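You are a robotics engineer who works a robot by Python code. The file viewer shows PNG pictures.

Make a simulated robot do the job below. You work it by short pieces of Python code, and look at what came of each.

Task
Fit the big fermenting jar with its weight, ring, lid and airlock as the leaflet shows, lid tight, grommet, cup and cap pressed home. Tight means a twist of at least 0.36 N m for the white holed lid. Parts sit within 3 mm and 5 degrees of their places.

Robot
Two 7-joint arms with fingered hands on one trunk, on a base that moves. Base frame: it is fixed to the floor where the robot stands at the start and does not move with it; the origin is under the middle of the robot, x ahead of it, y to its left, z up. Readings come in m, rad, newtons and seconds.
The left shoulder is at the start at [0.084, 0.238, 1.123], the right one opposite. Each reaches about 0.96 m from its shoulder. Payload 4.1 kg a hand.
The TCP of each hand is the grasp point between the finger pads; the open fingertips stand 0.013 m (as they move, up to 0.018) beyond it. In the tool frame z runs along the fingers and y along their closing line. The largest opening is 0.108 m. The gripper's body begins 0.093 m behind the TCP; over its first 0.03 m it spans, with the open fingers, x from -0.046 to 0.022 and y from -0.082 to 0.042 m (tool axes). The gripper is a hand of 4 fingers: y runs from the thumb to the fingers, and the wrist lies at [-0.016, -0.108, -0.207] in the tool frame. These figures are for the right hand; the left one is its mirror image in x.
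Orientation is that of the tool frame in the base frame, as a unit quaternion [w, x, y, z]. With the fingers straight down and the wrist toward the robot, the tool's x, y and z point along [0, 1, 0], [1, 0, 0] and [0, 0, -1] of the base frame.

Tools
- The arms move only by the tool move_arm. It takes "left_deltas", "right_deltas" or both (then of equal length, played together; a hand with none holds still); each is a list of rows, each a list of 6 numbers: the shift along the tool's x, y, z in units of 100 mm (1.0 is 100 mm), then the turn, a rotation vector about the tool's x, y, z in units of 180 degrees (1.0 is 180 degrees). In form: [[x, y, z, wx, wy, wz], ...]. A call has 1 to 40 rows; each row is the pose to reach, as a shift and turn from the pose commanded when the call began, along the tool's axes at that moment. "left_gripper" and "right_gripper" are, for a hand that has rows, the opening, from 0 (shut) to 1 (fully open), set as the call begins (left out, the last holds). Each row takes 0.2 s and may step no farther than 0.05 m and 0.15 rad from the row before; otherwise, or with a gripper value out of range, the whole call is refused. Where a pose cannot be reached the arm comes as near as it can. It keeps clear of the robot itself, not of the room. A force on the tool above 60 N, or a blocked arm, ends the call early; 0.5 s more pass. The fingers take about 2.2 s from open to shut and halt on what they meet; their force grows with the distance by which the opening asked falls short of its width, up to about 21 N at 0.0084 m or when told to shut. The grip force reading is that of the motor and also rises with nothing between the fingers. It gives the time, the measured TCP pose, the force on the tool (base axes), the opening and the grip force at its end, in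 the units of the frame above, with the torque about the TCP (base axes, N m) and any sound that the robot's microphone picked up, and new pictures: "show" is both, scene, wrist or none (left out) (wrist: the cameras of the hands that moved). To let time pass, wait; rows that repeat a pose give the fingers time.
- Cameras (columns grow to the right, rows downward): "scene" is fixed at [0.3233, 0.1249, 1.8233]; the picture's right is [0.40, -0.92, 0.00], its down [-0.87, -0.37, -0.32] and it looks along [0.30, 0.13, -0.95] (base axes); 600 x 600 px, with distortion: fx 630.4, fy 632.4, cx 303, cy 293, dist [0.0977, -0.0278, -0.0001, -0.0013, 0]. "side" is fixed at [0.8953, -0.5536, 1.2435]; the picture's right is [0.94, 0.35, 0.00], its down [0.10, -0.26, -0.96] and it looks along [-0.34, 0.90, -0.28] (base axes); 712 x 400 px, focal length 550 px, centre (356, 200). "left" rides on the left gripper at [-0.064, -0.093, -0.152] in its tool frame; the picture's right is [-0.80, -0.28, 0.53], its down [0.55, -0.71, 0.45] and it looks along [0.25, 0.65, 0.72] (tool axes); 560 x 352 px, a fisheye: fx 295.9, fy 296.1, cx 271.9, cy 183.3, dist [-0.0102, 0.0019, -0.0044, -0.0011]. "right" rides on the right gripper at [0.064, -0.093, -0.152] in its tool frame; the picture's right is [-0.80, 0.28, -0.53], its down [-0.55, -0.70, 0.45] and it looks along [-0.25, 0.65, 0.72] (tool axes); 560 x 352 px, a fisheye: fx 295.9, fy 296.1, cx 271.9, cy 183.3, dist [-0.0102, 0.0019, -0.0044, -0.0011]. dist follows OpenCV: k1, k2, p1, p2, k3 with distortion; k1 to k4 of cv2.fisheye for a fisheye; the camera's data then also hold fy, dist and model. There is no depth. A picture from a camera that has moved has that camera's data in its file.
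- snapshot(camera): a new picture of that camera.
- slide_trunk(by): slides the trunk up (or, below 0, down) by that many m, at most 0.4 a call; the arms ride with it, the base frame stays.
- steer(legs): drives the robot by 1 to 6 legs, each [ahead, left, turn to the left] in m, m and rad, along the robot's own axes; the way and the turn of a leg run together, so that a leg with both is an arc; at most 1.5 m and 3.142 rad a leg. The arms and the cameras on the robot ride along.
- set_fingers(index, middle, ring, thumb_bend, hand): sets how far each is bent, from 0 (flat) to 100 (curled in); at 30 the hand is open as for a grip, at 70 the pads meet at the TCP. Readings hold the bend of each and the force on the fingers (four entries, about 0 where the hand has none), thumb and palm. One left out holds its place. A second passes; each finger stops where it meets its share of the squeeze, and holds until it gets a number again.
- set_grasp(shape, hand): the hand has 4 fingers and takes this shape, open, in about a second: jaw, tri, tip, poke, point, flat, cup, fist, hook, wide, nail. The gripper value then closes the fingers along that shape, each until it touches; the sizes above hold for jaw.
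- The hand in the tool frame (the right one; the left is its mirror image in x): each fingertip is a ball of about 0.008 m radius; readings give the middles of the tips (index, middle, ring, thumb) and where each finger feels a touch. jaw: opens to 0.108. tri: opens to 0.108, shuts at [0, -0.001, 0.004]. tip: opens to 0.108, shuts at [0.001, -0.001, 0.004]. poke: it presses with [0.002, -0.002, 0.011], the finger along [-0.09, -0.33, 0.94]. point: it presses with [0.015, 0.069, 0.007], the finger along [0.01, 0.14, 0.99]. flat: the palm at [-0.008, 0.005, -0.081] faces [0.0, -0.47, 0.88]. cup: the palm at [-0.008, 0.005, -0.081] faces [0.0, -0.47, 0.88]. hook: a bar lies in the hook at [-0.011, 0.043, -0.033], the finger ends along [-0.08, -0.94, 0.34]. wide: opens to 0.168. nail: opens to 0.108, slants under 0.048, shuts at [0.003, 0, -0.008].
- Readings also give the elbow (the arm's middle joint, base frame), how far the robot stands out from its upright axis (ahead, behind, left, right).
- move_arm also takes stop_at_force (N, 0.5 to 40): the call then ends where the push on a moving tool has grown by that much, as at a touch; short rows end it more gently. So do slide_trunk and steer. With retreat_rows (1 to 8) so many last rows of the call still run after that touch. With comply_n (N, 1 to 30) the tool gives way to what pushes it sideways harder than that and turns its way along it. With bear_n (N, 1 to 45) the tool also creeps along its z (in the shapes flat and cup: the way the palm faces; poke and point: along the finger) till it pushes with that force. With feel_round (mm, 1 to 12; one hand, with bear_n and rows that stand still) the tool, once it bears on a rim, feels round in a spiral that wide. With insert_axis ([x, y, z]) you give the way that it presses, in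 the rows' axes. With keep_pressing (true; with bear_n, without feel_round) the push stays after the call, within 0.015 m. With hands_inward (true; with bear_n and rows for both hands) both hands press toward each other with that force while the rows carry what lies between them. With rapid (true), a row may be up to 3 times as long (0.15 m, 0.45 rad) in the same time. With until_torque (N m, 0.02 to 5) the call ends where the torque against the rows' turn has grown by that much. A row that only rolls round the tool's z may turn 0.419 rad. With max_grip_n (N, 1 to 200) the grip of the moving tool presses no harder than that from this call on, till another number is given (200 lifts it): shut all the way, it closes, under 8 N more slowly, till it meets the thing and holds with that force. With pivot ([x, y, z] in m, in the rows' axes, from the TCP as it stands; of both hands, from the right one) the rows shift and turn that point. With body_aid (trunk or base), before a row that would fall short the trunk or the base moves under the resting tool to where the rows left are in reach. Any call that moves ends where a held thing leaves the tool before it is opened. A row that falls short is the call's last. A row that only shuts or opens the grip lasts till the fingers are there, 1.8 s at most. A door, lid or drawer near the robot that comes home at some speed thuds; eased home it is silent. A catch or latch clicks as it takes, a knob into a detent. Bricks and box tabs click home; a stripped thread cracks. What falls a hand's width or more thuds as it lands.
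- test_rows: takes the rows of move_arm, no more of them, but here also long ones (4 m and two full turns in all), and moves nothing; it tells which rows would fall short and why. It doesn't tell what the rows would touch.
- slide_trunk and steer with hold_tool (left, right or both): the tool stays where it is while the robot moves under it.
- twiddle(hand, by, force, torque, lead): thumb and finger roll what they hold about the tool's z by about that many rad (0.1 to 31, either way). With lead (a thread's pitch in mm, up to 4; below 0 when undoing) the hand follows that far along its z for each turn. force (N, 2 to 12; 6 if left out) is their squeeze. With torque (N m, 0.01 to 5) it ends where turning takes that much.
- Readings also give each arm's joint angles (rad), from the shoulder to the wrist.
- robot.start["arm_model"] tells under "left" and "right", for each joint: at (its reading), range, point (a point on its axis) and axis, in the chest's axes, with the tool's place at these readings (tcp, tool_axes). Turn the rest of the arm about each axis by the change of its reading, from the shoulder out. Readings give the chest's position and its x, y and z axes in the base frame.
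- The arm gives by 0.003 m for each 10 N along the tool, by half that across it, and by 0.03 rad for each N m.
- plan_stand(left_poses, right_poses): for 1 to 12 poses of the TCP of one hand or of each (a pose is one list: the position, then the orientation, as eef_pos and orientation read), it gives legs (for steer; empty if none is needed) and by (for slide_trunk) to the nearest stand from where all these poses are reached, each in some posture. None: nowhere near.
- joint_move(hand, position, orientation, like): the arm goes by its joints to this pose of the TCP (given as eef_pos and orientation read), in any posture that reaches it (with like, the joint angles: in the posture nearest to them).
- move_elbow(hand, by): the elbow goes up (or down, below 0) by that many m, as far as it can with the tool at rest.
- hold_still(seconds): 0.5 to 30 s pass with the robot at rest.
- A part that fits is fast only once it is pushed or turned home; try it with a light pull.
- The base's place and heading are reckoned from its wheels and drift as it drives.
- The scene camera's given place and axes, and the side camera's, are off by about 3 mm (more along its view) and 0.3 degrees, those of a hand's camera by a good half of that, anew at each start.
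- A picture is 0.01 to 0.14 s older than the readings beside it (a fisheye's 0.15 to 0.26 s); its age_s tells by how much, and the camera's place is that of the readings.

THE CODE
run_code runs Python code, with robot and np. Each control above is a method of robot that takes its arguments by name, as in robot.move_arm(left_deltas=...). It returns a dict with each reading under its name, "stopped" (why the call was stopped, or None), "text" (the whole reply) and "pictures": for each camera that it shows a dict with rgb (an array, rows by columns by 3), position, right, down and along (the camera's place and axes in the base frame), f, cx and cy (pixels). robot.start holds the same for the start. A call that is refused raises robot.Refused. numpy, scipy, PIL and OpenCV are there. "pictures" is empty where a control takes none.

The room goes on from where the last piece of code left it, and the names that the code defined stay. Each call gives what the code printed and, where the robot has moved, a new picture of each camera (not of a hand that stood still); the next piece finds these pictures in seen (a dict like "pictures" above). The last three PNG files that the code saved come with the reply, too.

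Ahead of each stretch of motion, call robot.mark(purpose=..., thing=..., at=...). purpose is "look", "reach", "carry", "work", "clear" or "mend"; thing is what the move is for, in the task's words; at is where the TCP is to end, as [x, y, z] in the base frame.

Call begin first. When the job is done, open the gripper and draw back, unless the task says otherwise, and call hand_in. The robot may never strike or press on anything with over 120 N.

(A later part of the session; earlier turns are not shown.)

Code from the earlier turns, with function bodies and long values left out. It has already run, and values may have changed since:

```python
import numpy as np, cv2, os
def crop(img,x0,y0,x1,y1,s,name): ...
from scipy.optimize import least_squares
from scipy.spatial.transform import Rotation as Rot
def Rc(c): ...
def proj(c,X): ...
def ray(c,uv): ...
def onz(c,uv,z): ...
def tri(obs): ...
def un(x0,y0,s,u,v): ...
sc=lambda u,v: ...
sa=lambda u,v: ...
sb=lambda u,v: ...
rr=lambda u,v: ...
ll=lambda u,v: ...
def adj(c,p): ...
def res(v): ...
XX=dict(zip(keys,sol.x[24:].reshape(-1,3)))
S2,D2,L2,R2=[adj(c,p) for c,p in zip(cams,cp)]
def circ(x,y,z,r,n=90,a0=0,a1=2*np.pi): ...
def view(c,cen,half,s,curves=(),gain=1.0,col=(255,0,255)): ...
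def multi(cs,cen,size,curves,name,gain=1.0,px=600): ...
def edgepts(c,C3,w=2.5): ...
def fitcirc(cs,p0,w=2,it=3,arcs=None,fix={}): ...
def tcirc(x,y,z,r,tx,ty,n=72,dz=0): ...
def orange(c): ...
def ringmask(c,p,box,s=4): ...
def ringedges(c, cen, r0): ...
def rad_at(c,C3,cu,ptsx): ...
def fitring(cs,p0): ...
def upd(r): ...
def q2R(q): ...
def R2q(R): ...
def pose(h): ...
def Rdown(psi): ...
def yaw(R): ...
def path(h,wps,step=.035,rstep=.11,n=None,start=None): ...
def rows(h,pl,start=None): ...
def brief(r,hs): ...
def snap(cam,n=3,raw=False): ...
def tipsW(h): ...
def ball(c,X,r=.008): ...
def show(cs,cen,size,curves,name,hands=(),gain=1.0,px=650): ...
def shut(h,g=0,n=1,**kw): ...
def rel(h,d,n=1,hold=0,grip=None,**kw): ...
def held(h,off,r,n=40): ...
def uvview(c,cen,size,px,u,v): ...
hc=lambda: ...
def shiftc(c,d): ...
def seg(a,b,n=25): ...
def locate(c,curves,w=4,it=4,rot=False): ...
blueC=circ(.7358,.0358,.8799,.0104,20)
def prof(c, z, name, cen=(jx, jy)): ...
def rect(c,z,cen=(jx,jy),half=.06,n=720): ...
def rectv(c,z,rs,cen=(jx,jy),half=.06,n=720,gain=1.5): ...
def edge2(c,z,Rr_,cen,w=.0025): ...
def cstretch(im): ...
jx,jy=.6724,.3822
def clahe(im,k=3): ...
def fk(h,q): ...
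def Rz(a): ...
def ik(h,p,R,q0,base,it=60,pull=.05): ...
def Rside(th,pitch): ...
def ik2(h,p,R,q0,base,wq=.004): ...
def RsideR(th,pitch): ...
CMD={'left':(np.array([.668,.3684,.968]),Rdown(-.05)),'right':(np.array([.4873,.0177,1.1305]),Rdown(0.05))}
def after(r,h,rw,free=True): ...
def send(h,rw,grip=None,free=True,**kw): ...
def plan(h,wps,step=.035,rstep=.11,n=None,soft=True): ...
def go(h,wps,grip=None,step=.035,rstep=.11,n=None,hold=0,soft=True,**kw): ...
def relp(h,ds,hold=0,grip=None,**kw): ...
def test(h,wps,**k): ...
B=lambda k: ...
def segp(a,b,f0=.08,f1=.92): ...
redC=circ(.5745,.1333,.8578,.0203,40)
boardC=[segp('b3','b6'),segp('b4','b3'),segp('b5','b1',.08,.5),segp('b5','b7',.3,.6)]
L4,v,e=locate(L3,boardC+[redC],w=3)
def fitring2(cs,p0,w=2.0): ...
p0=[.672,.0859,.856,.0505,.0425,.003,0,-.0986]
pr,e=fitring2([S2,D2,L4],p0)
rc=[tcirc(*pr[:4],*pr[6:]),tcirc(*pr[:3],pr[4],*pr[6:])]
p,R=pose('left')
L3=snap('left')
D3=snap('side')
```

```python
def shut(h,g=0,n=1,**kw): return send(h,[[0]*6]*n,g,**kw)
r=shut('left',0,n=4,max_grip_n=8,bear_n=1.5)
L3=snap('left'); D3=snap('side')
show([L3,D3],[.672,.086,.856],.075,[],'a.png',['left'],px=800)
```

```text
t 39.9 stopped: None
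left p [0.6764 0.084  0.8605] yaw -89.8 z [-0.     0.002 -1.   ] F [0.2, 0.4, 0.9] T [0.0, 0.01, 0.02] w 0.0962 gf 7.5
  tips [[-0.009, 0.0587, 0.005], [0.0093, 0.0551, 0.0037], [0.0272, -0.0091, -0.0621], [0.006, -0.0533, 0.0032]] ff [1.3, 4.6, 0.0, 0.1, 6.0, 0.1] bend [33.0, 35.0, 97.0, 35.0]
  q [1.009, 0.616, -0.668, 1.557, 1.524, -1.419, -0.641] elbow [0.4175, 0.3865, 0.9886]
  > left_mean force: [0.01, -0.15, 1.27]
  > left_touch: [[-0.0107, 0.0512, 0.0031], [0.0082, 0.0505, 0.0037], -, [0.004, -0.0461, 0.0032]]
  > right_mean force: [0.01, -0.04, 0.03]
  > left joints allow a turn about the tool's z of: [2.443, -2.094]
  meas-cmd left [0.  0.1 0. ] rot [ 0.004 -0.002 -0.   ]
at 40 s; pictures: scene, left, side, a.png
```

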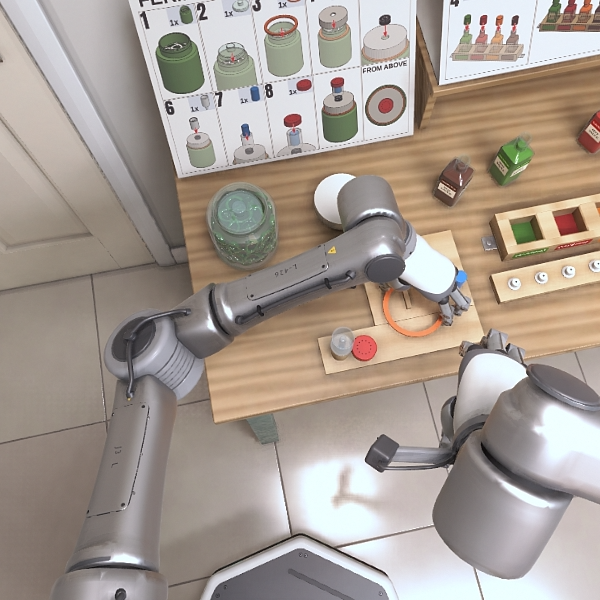

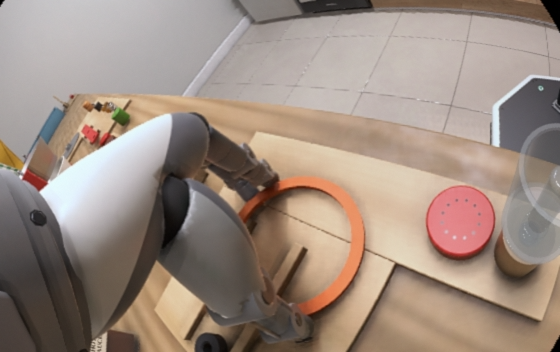

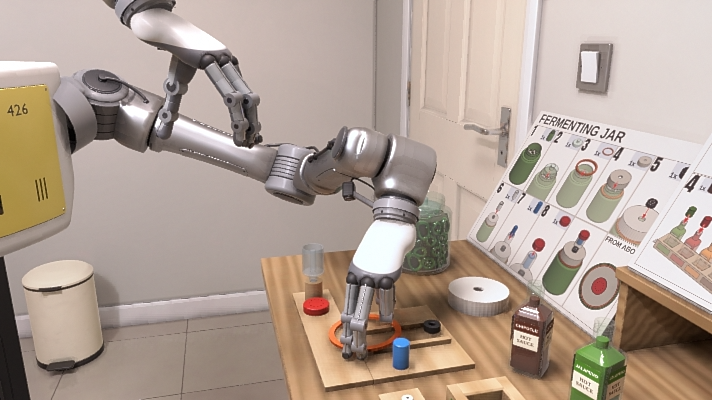

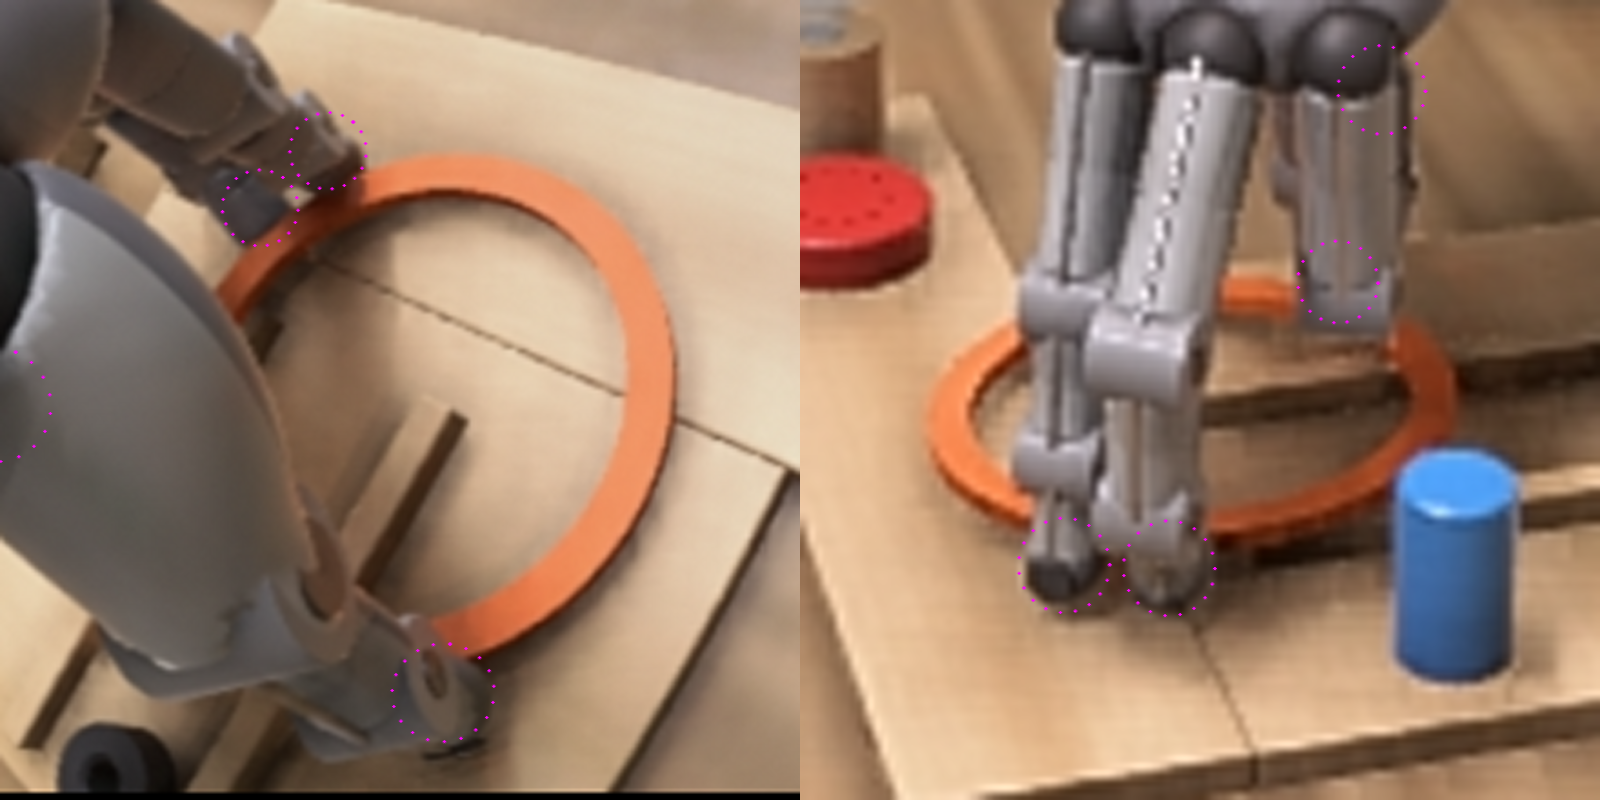

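```python
robot.mark(purpose='carry',thing='orange ring',at=[jx,jy,.955])
r=relp('left',[[0,0,z] for z in(.004,.011,.019,.026,.029)],hold=1)
L3=snap('left'); D3=snap('side'); L4,v,e=locate(L3,boardC+[redC],w=3); print(v.round(4),e)
pr,e=fitring2([D3,L4],[.670,.0859,.885,.0502,.0418,.004,0,-.107],w=3); print(pr,e)
rc=[tcirc(*pr[:4],*pr[6:]),tcirc(*pr[:3],pr[4],*pr[6:])]
show([L4,D3],pr[:3],.07,rc,'a.png',px=800)
```

```text
t 41.6 stopped: None
left p [0.6756 0.0842 0.8875] yaw -89.8 z [-0.     0.002 -1.   ] F [-0.1, 0.4, -1.2] T [-0.02, -0.01, 0.04] w 0.0955 gf 8.5
  tips [[-0.0095, 0.0564, 0.0043], [0.0081, 0.0538, 0.0036], [0.0268, -0.0043, -0.0709], [0.0062, -0.0542, 0.0026]] ff [1.9, 4.4, 0.0, 0.1, 6.3, 0.0] bend [33.0, 36.0, 100.0, 35.0]
  q [1.04, 0.632, -0.649, 1.574, 1.548, -1.449, -0.609] elbow [0.422, 0.3866, 1.0023]
  > left_touch: [[-0.01, 0.0498, 0.0027], [0.0072, 0.0493, 0.0039], -, [0.004, -0.048, 0.0019]]
  > left joints allow a turn about the tool's z of: [2.443, -1.92]
  meas-cmd left [-0.8  0.2 -2. ] rot [0. 0. 0.]
[-0.0015  0.0012 -0.0011 -0.      0.      0.    ] 0.18731031035589524
[ 0.6685  0.0855  0.8846  0.0495  0.0418  0.0039  0.0026 -0.0746] 0.14
at 42 s; pictures: scene, left, side, a.png
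```

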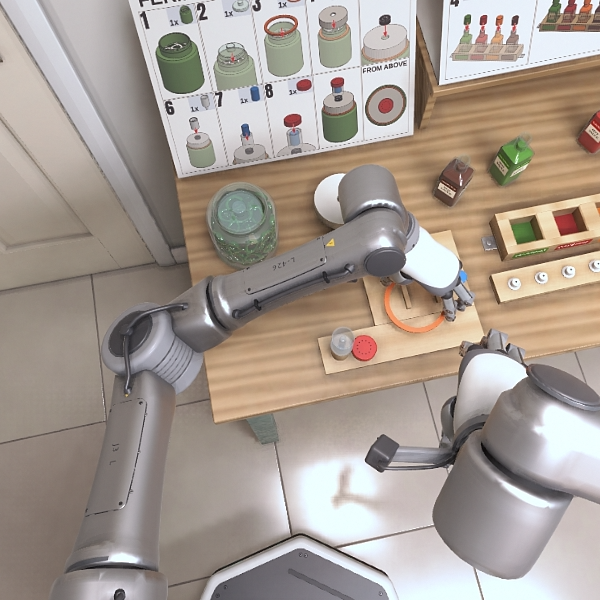

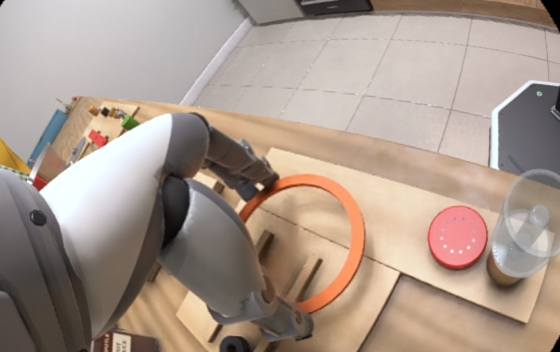

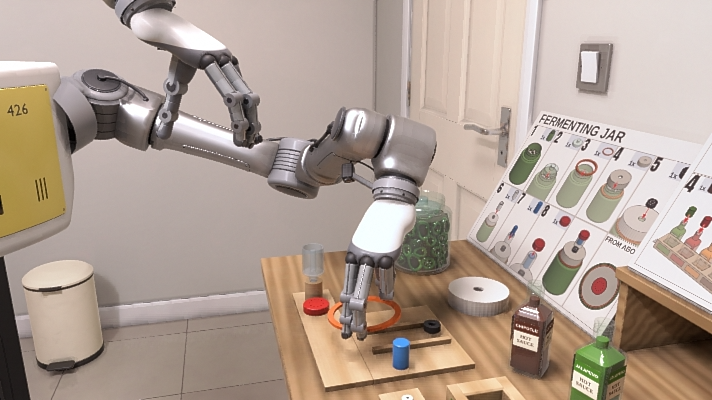

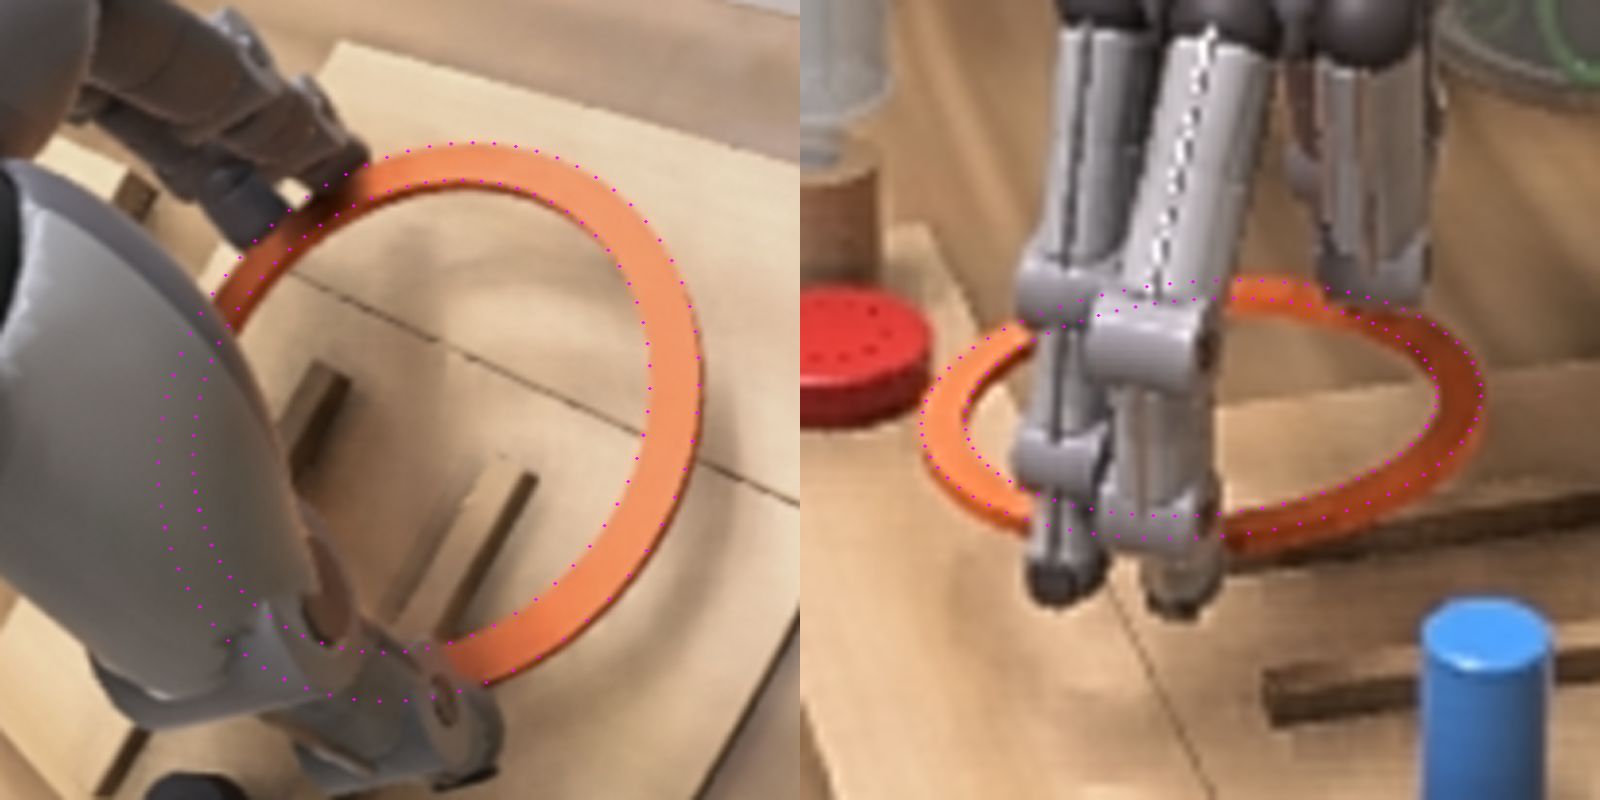

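```python
p,R=pose('left'); pt=p+v[:3]
ringoff=R.T@(pr[:3]-pt); ringn=R.T@Rot.from_rotvec([pr[6],pr[7],0]).as_matrix()[:,2]; print(ringoff,ringn)
def level(R,n_t):
    n=R@n_t; a=np.cross(n,[0,0,1.]); return Rot.from_rotvec(a/np.linalg.norm(a)*np.arcsin(np.linalg.norm(a))).as_matrix()@R
Rj=level(Rdown(-65),ringn); BIAS=np.array([.0017,.0008,-.0006])
tg=np.array([jx,jy,.980])-Rj@ringoff+BIAS; print(tg)
r=go('left',[([.675,.13,.955],None),([.676,.27,1.005],level(Rdown(-72),ringn)),([tg[0],tg[1]-.01,1.0],Rj),(tg,Rj)],step=.028,hold=1)
L3=snap('left'); D3=snap('side')
jc=[circ(jx,jy,.9675,.0415,50)]
p,R=pose('left'); c0=p+R@ringoff-BIAS
rc=[tcirc(*c0,.05,0,0),tcirc(*c0,.042,0,0)]
show([L3,D3],[jx,jy,.97],.07,jc+rc,'a.png',px=800,gain=1.3)
```

```text
[-0.00555185 -0.00010297  0.00179272] [-7.45365470e-02  3.05018027e-04 -9.97218236e-01]
[0.6792821  0.38530337 0.98077395]
t 45.5 stopped: None
left p [0.68   0.3861 0.9805] yaw -65.4 z [-0.076 -0.029 -0.997] F [-0.4, 0.1, -0.3] T [-0.02, 0.01, 0.0] w 0.0972 gf 7.9
  tips [[-0.0096, 0.0552, 0.0048], [0.0098, 0.0537, 0.005], [0.0268, -0.0043, -0.0709], [0.0062, -0.0542, 0.0026]] ff [2.0, 4.3, 0.0, 0.0, 6.6, 0.0] bend [32.0, 36.0, 100.0, 35.0]
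  q [0.962, 1.065, -0.384, 1.415, 1.747, -1.606, -0.623] elbow [0.3375, 0.5239, 1.0715]
  > left_touch: [[-0.01, 0.0505, 0.0042], [0.0069, 0.0485, 0.0046], -, [0.0042, -0.0485, 0.0031]]
  > left joints allow a turn about the tool's z of: [0.873, -4.014]
  meas-cmd left [ 0.7  0.8 -0.3] rot [ 0.003  0.008 -0.007]
at 46 s; pictures: scene, left, side, a.png
```

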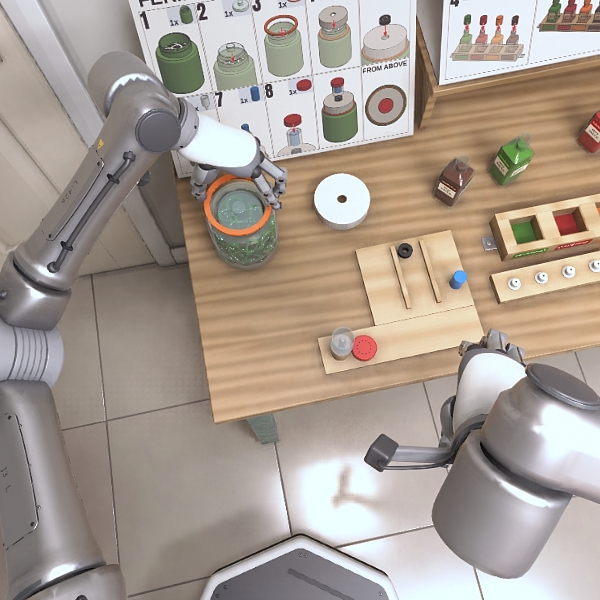

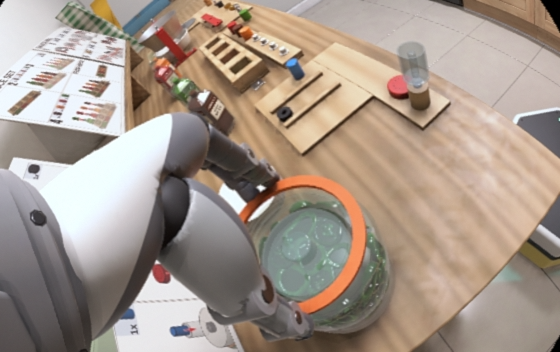

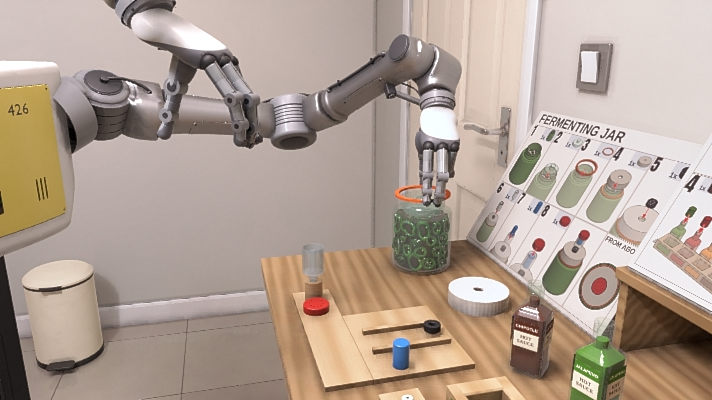

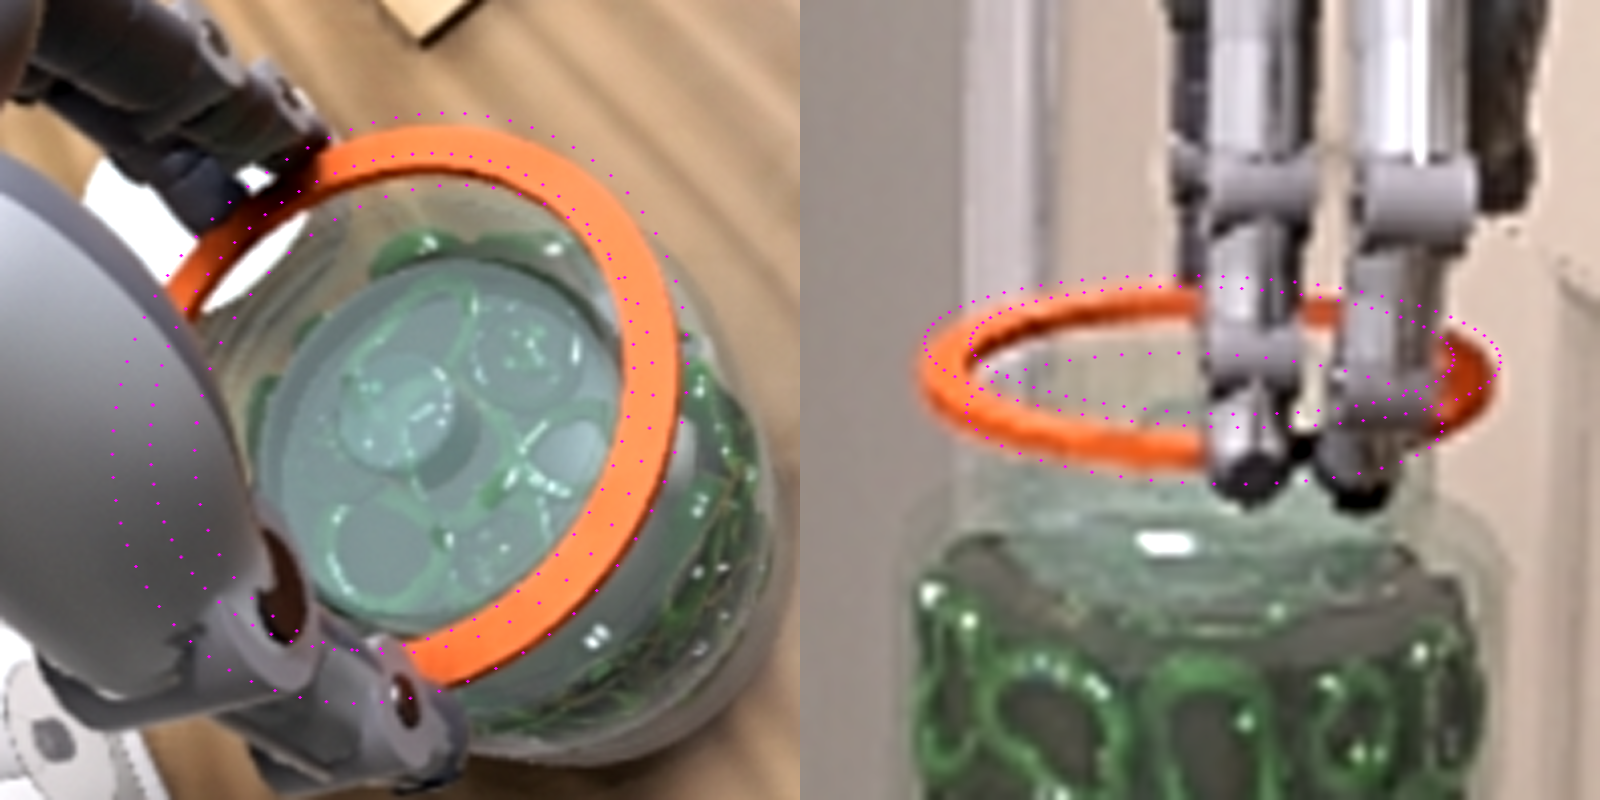

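```python
S3=snap('scene',5); D3=snap('side',5)
bC=[segp('b3','b6'),segp('b4','b3'),segp('b5','b1',.08,.9),segp('b4','b5',.5,.9),segp('b7','b2'),segp('b6','b7')]
L4,v,e=locate(L3,bC+[blueC,circ(.7535,.1311,.8598,.012,20)],w=3); print('L',v.round(4),e)
pr0=[c0[0],c0[1],.977,.0500,.0418,.004,0,0]
print('S+D',fitring2([S3,D3],pr0,w=2.5)); pr,e=fitring2([S3,D3,L4],pr0,w=2.5); print('all',pr,e)
print('L only',fitring2([L4],pr,w=2))
print('knob in L',fitcirc([L4],[.6725,.3837,.9664,.0105],w=2.5,fix={2:.9664}))
rc=[tcirc(*pr[:4],*pr[6:]),tcirc(*pr[:3],pr[4],*pr[6:])]
body=[circ(jx,jy,.8405,.054,70),circ(jx,jy,.943,.054,70)]
show([L4,D3,S3,S2],[jx,jy,.94],.085,rc+body+jc,'a.png',px=750,gain=1.3)
```

```text
L [-0.0018 -0.0019 -0.0027  0.      0.      0.    ] 0.10285388051972703
S+D (array([ 0.6734,  0.3838,  0.9765,  0.0513,  0.041 ,  0.0035,  0.0226,
       -0.0166]), np.float64(0.21))
all [ 0.673   0.3821  0.9775  0.05    0.0416  0.0041  0.0306 -0.019 ] 0.26
L only (array([ 2.3823, -1.0189, -2.4967,  1.1183,  0.9148,  0.0374,  0.009 ,
       -0.0176]), np.float64(0.1))
knob in L (array([0.6721, 0.3814, 0.9664, 0.01  ]), np.float64(0.19))
at 46 s; pictures: a.png
```

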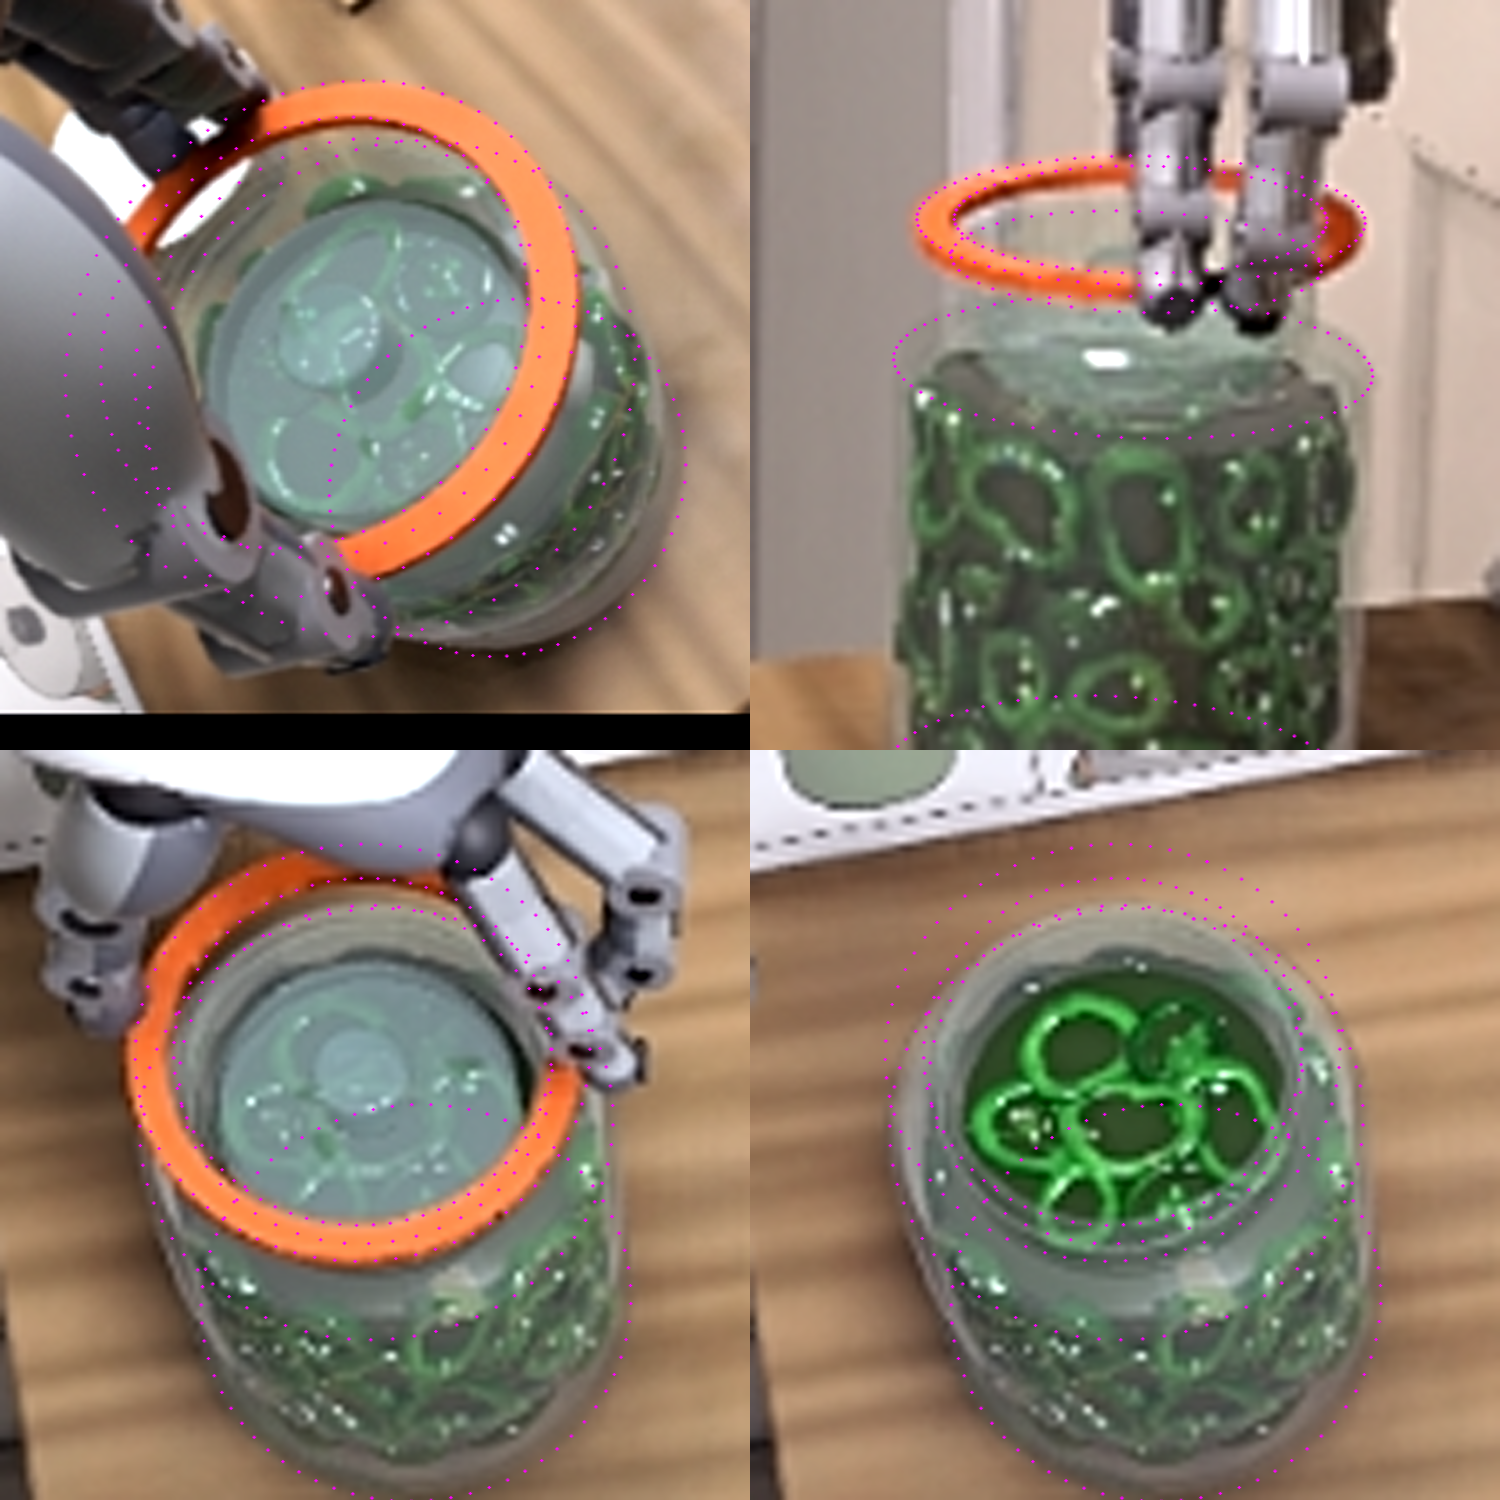

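```python
dz=[.001,.0025,.004,.0055,.007,.0085,.010,.012,.015,.018,.020,.022,.0235,.025]
r=relp('left',[[-.0013,-.001,-z] for z in dz],stop_at_force=2.0)
L3=snap('left'); D3=snap('side'); S3=snap('scene')
pr,e=fitring2([S3,D3],[jx,jy,pose('left')[0][2]-.004,.0505,.0415,.004,0.02,-.02],w=2.5); print(pr,e)
show([L3,D3],[jx,jy,.96],.07,[],'a.png',px=800,gain=1.3)
```

```text
t 47.9 stopped: stopped in row 9 (left hand): the force on the tool changed by as much as was asked; the commanded pose now lies on the row's line, as far along as the tool got
left p [0.6786 0.3837 0.9687] yaw -65.4 z [-0.074 -0.028 -0.997] F [2.0, -0.8, 0.7] T [-0.04, 0.0, 0.01] w 0.0973 gf 7.9
  tips [[-0.0101, 0.0566, 0.0056], [0.0085, 0.0536, 0.0052], [0.0268, -0.0043, -0.0709], [0.0062, -0.0542, 0.0026]] ff [2.9, 4.6, 0.0, 0.0, 5.7, 0.0] bend [33.0, 36.0, 100.0, 35.0]
  q [0.935, 1.061, -0.384, 1.428, 1.74, -1.587, -0.628] elbow [0.3379, 0.525, 1.065]
  > left_touch: [[-0.0099, 0.0504, 0.0047], [0.007, 0.0498, 0.0049], -, [0.004, -0.0482, 0.0039]]
  > left joints allow a turn about the tool's z of: [0.873, -4.014]
  > stopped in row 9 (left hand): the force on the tool changed by as much as was asked; the commanded pose now lies on the row's line, as far along as the tool got
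[ 0.6727  0.3836  0.9637  0.0516  0.0413  0.0031  0.0447 -0.0675] 0.2
at 48 s; pictures: scene, left, side, a.png
```

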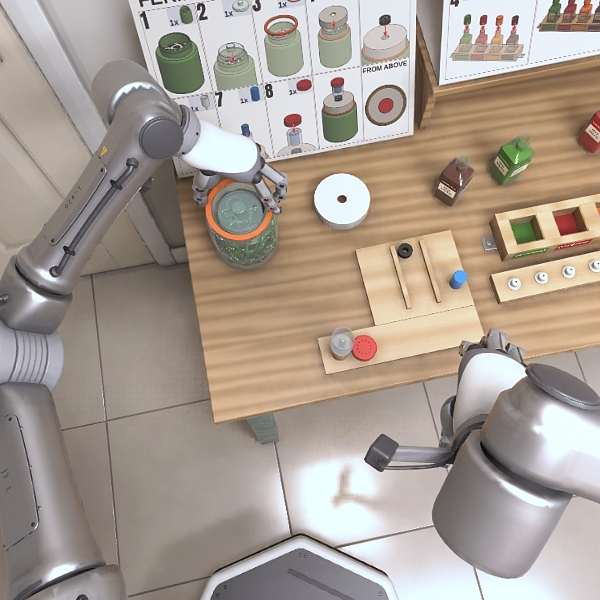

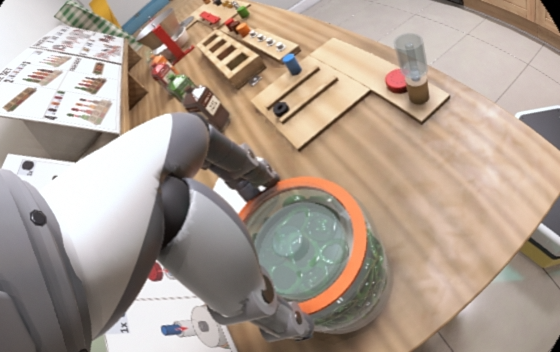

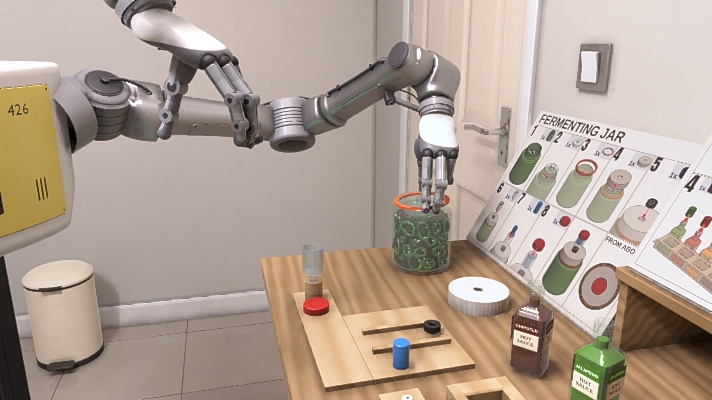

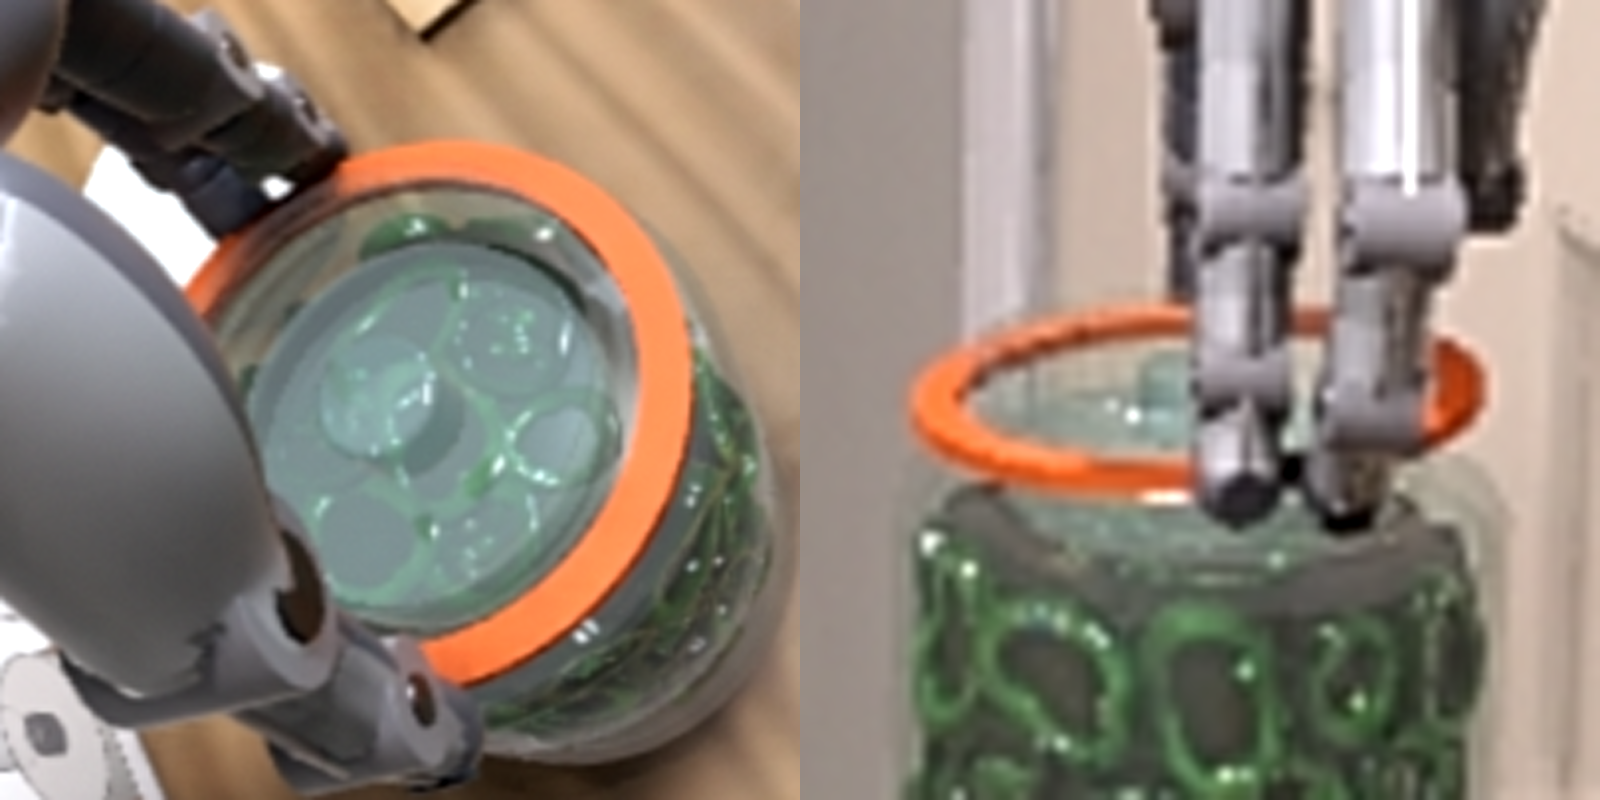

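```python
dz=[.0005,.002,.004,.006,.008,.010,.012,.0135,.015]
r=relp('left',[[.001,-.0003,-z] for z in dz],stop_at_force=3.0)
L3=snap('left'); D3=snap('side'); S3=snap('scene')
pr,e=fitring2([S3,D3],[jx,jy,pose('left')[0][2]-.005,.0505,.0415,.004,0.03,-.05],w=2.5); print(pr,e)
show([L3,D3],[jx,jy,.955],.07,[],'a.png',px=800,gain=1.3)
```

```text
t 50.4 stopped: stopped in row 9 (left hand): the force on the tool changed by as much as was asked; the commanded pose now lies on the row's line, as far along as the tool got
left p [0.6793 0.3847 0.9579] yaw -65.3 z [-0.071 -0.032 -0.997] F [0.7, -1.0, 1.4] T [-0.09, -0.04, 0.03] w 0.0969 gf 8.2
  tips [[-0.0101, 0.0566, 0.0056], [0.0087, 0.0525, 0.0048], [0.0268, -0.0043, -0.0709], [0.0058, -0.0522, 0.0029]] ff [3.5, 4.4, 0.0, 0.1, 5.7, 0.0] bend [33.0, 36.0, 100.0, 35.0]
  q [0.922, 1.052, -0.386, 1.421, 1.731, -1.574, -0.644] elbow [0.3345, 0.5228, 1.0588]
  > left_touch: [[-0.0103, 0.0511, 0.0059], [0.0069, 0.049, 0.0056], -, [0.0041, -0.0477, 0.003]]
  > left joints allow a turn about the tool's z of: [0.873, -4.014]
  > stopped in row 9 (left hand): the force on the tool changed by as much as was asked; the commanded pose now lies on the row's line, as far along as the tool got
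[ 0.6734  0.3832  0.9524  0.0518  0.0408  0.002   0.0282 -0.0214] 0.12
at 50 s; pictures: scene, left, side, a.png
```

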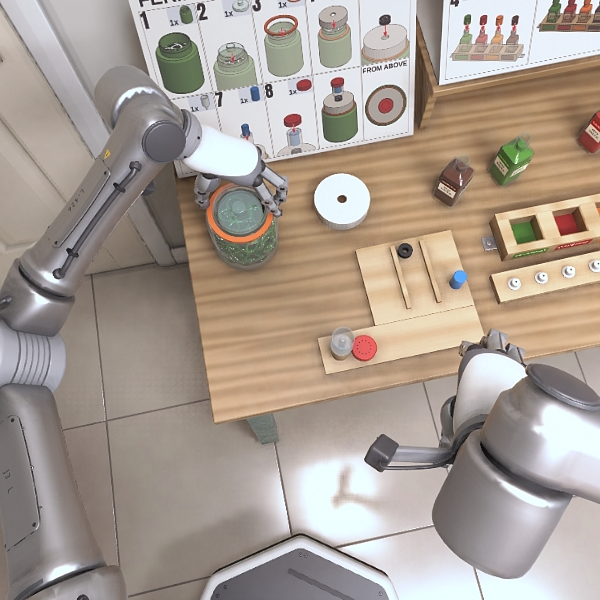

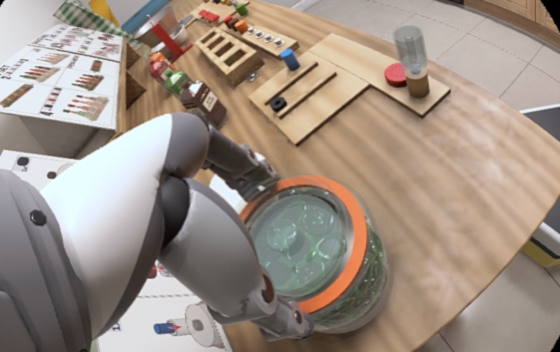

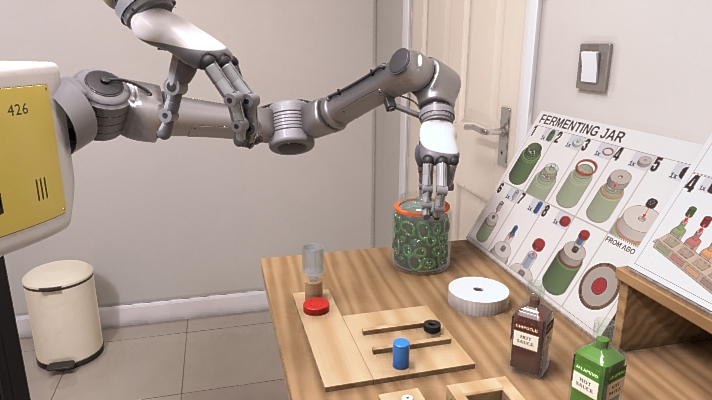

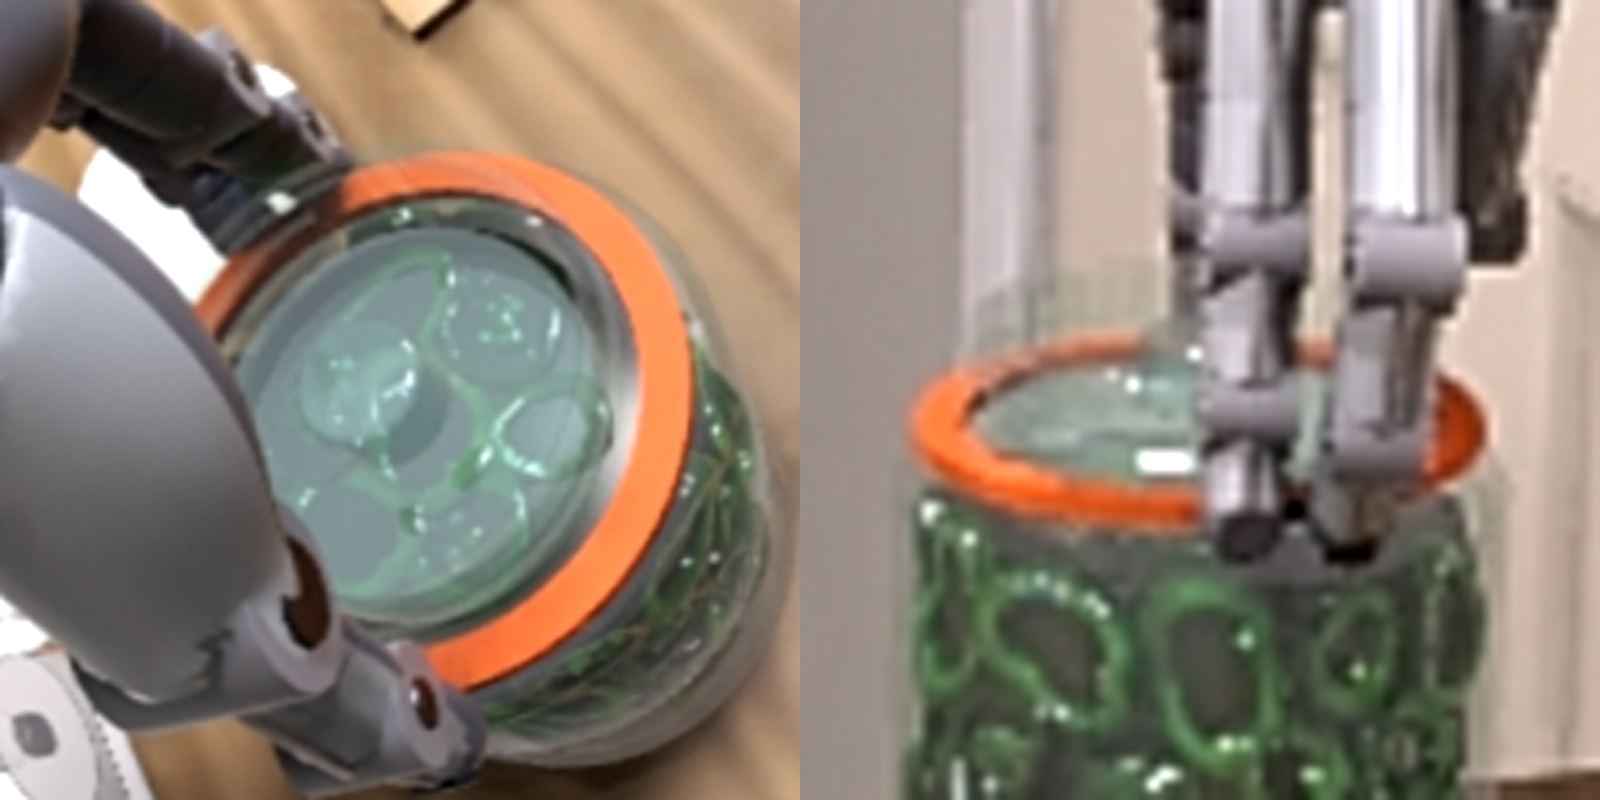

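```python
robot.mark(purpose='clear',thing='orange ring',at=[.679,.385,1.01])
r=relp('left',[[0,0,z] for z in(0,.0005,.003,.012,.028,.044,.052)],grip=1)
robot.mark(purpose='reach',thing='white holed lid',at=[.805,.257,.8575])
r=upd(robot.set_grasp(shape='jaw',hand='left')); brief(r,['left'])
L3=snap('left'); D3=snap('side',5); S3=snap('scene',5)
pr,e=fitring2([S3,D3],[jx,jy,.951,.0505,.0415,.004,0.0,0],w=2.5); print(pr,e)
show([L3,D3],[jx,jy,.955],.07,[],'a.png',px=800,gain=1.3)
Rl=Rdown(60); lid0=np.array([.798,.2613,.8575]); tl=lid0-Rl@[.008,0,0]+[.001,0,0]
test('left',[([.73,.335,1.02],Rdown(-5)),(tl+[-.005,.005,.09],Rdown(52)),(tl+[0,0,.04],Rl),(tl,Rl)])
```

```text
t 57.0 stopped: None
left p [0.6823 0.3855 1.0089] yaw -65.3 z [-0.071 -0.038 -0.997] F [-0.4, -0.1, 0.0] T [0.0, 0.0, -0.01] w 0.1038 gf 0.1
  tips [[-0.0088, 0.0589, 0.0044], [0.0096, 0.0611, 0.0039], [0.0274, -0.0087, -0.0622], [0.007, -0.0623, 0.0018]] ff [0.1, 0.0, 0.1, 0.1, 0.0, 0.0] bend [32.0, 30.0, 97.0, 32.0]
  q [1.011, 1.065, -0.374, 1.389, 1.759, -1.646, -0.607] elbow [0.3451, 0.518, 1.0844]
  > left joints allow a turn about the tool's z of: [0.873, -3.84]
  meas-cmd left [ 3.   0.8 -1. ] rot [-0.006  0.001  0.   ]
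t 58.0 stopped: None
left p [0.6818 0.3857 1.0084] yaw -65.3 z [-0.071 -0.038 -0.997] F [0.1, 0.1, -0.1] T [0.01, -0.01, 0.04] w 0.1063 gf 0.1
  tips [[-0.0076, 0.0605, 0.0036], [0.01, 0.062, 0.0034], [0.0282, 0.0531, 0.0011], [0.0073, -0.0621, 0.0023]] ff [0.1, 0.1, 0.0, 0.0, 0.0, 0.0] bend [30.0, 30.0, 37.0, 31.0]
  q [1.009, 1.066, -0.372, 1.391, 1.759, -1.646, -0.607] elbow [0.344, 0.5201, 1.087]
[6.725e-01 3.842e-01 9.523e-01 5.060e-02 4.070e-02 5.000e-03 4.360e-02
 4.000e-04] 0.19
every row is in reach
left fingertips at the last pose, as now bent (base frame): [[0.843, 0.306, 0.853], [0.828, 0.316, 0.853], [0.808, 0.317, 0.856], [0.768, 0.208, 0.855]]
at 58 s; pictures: scene, left, side, a.png
```

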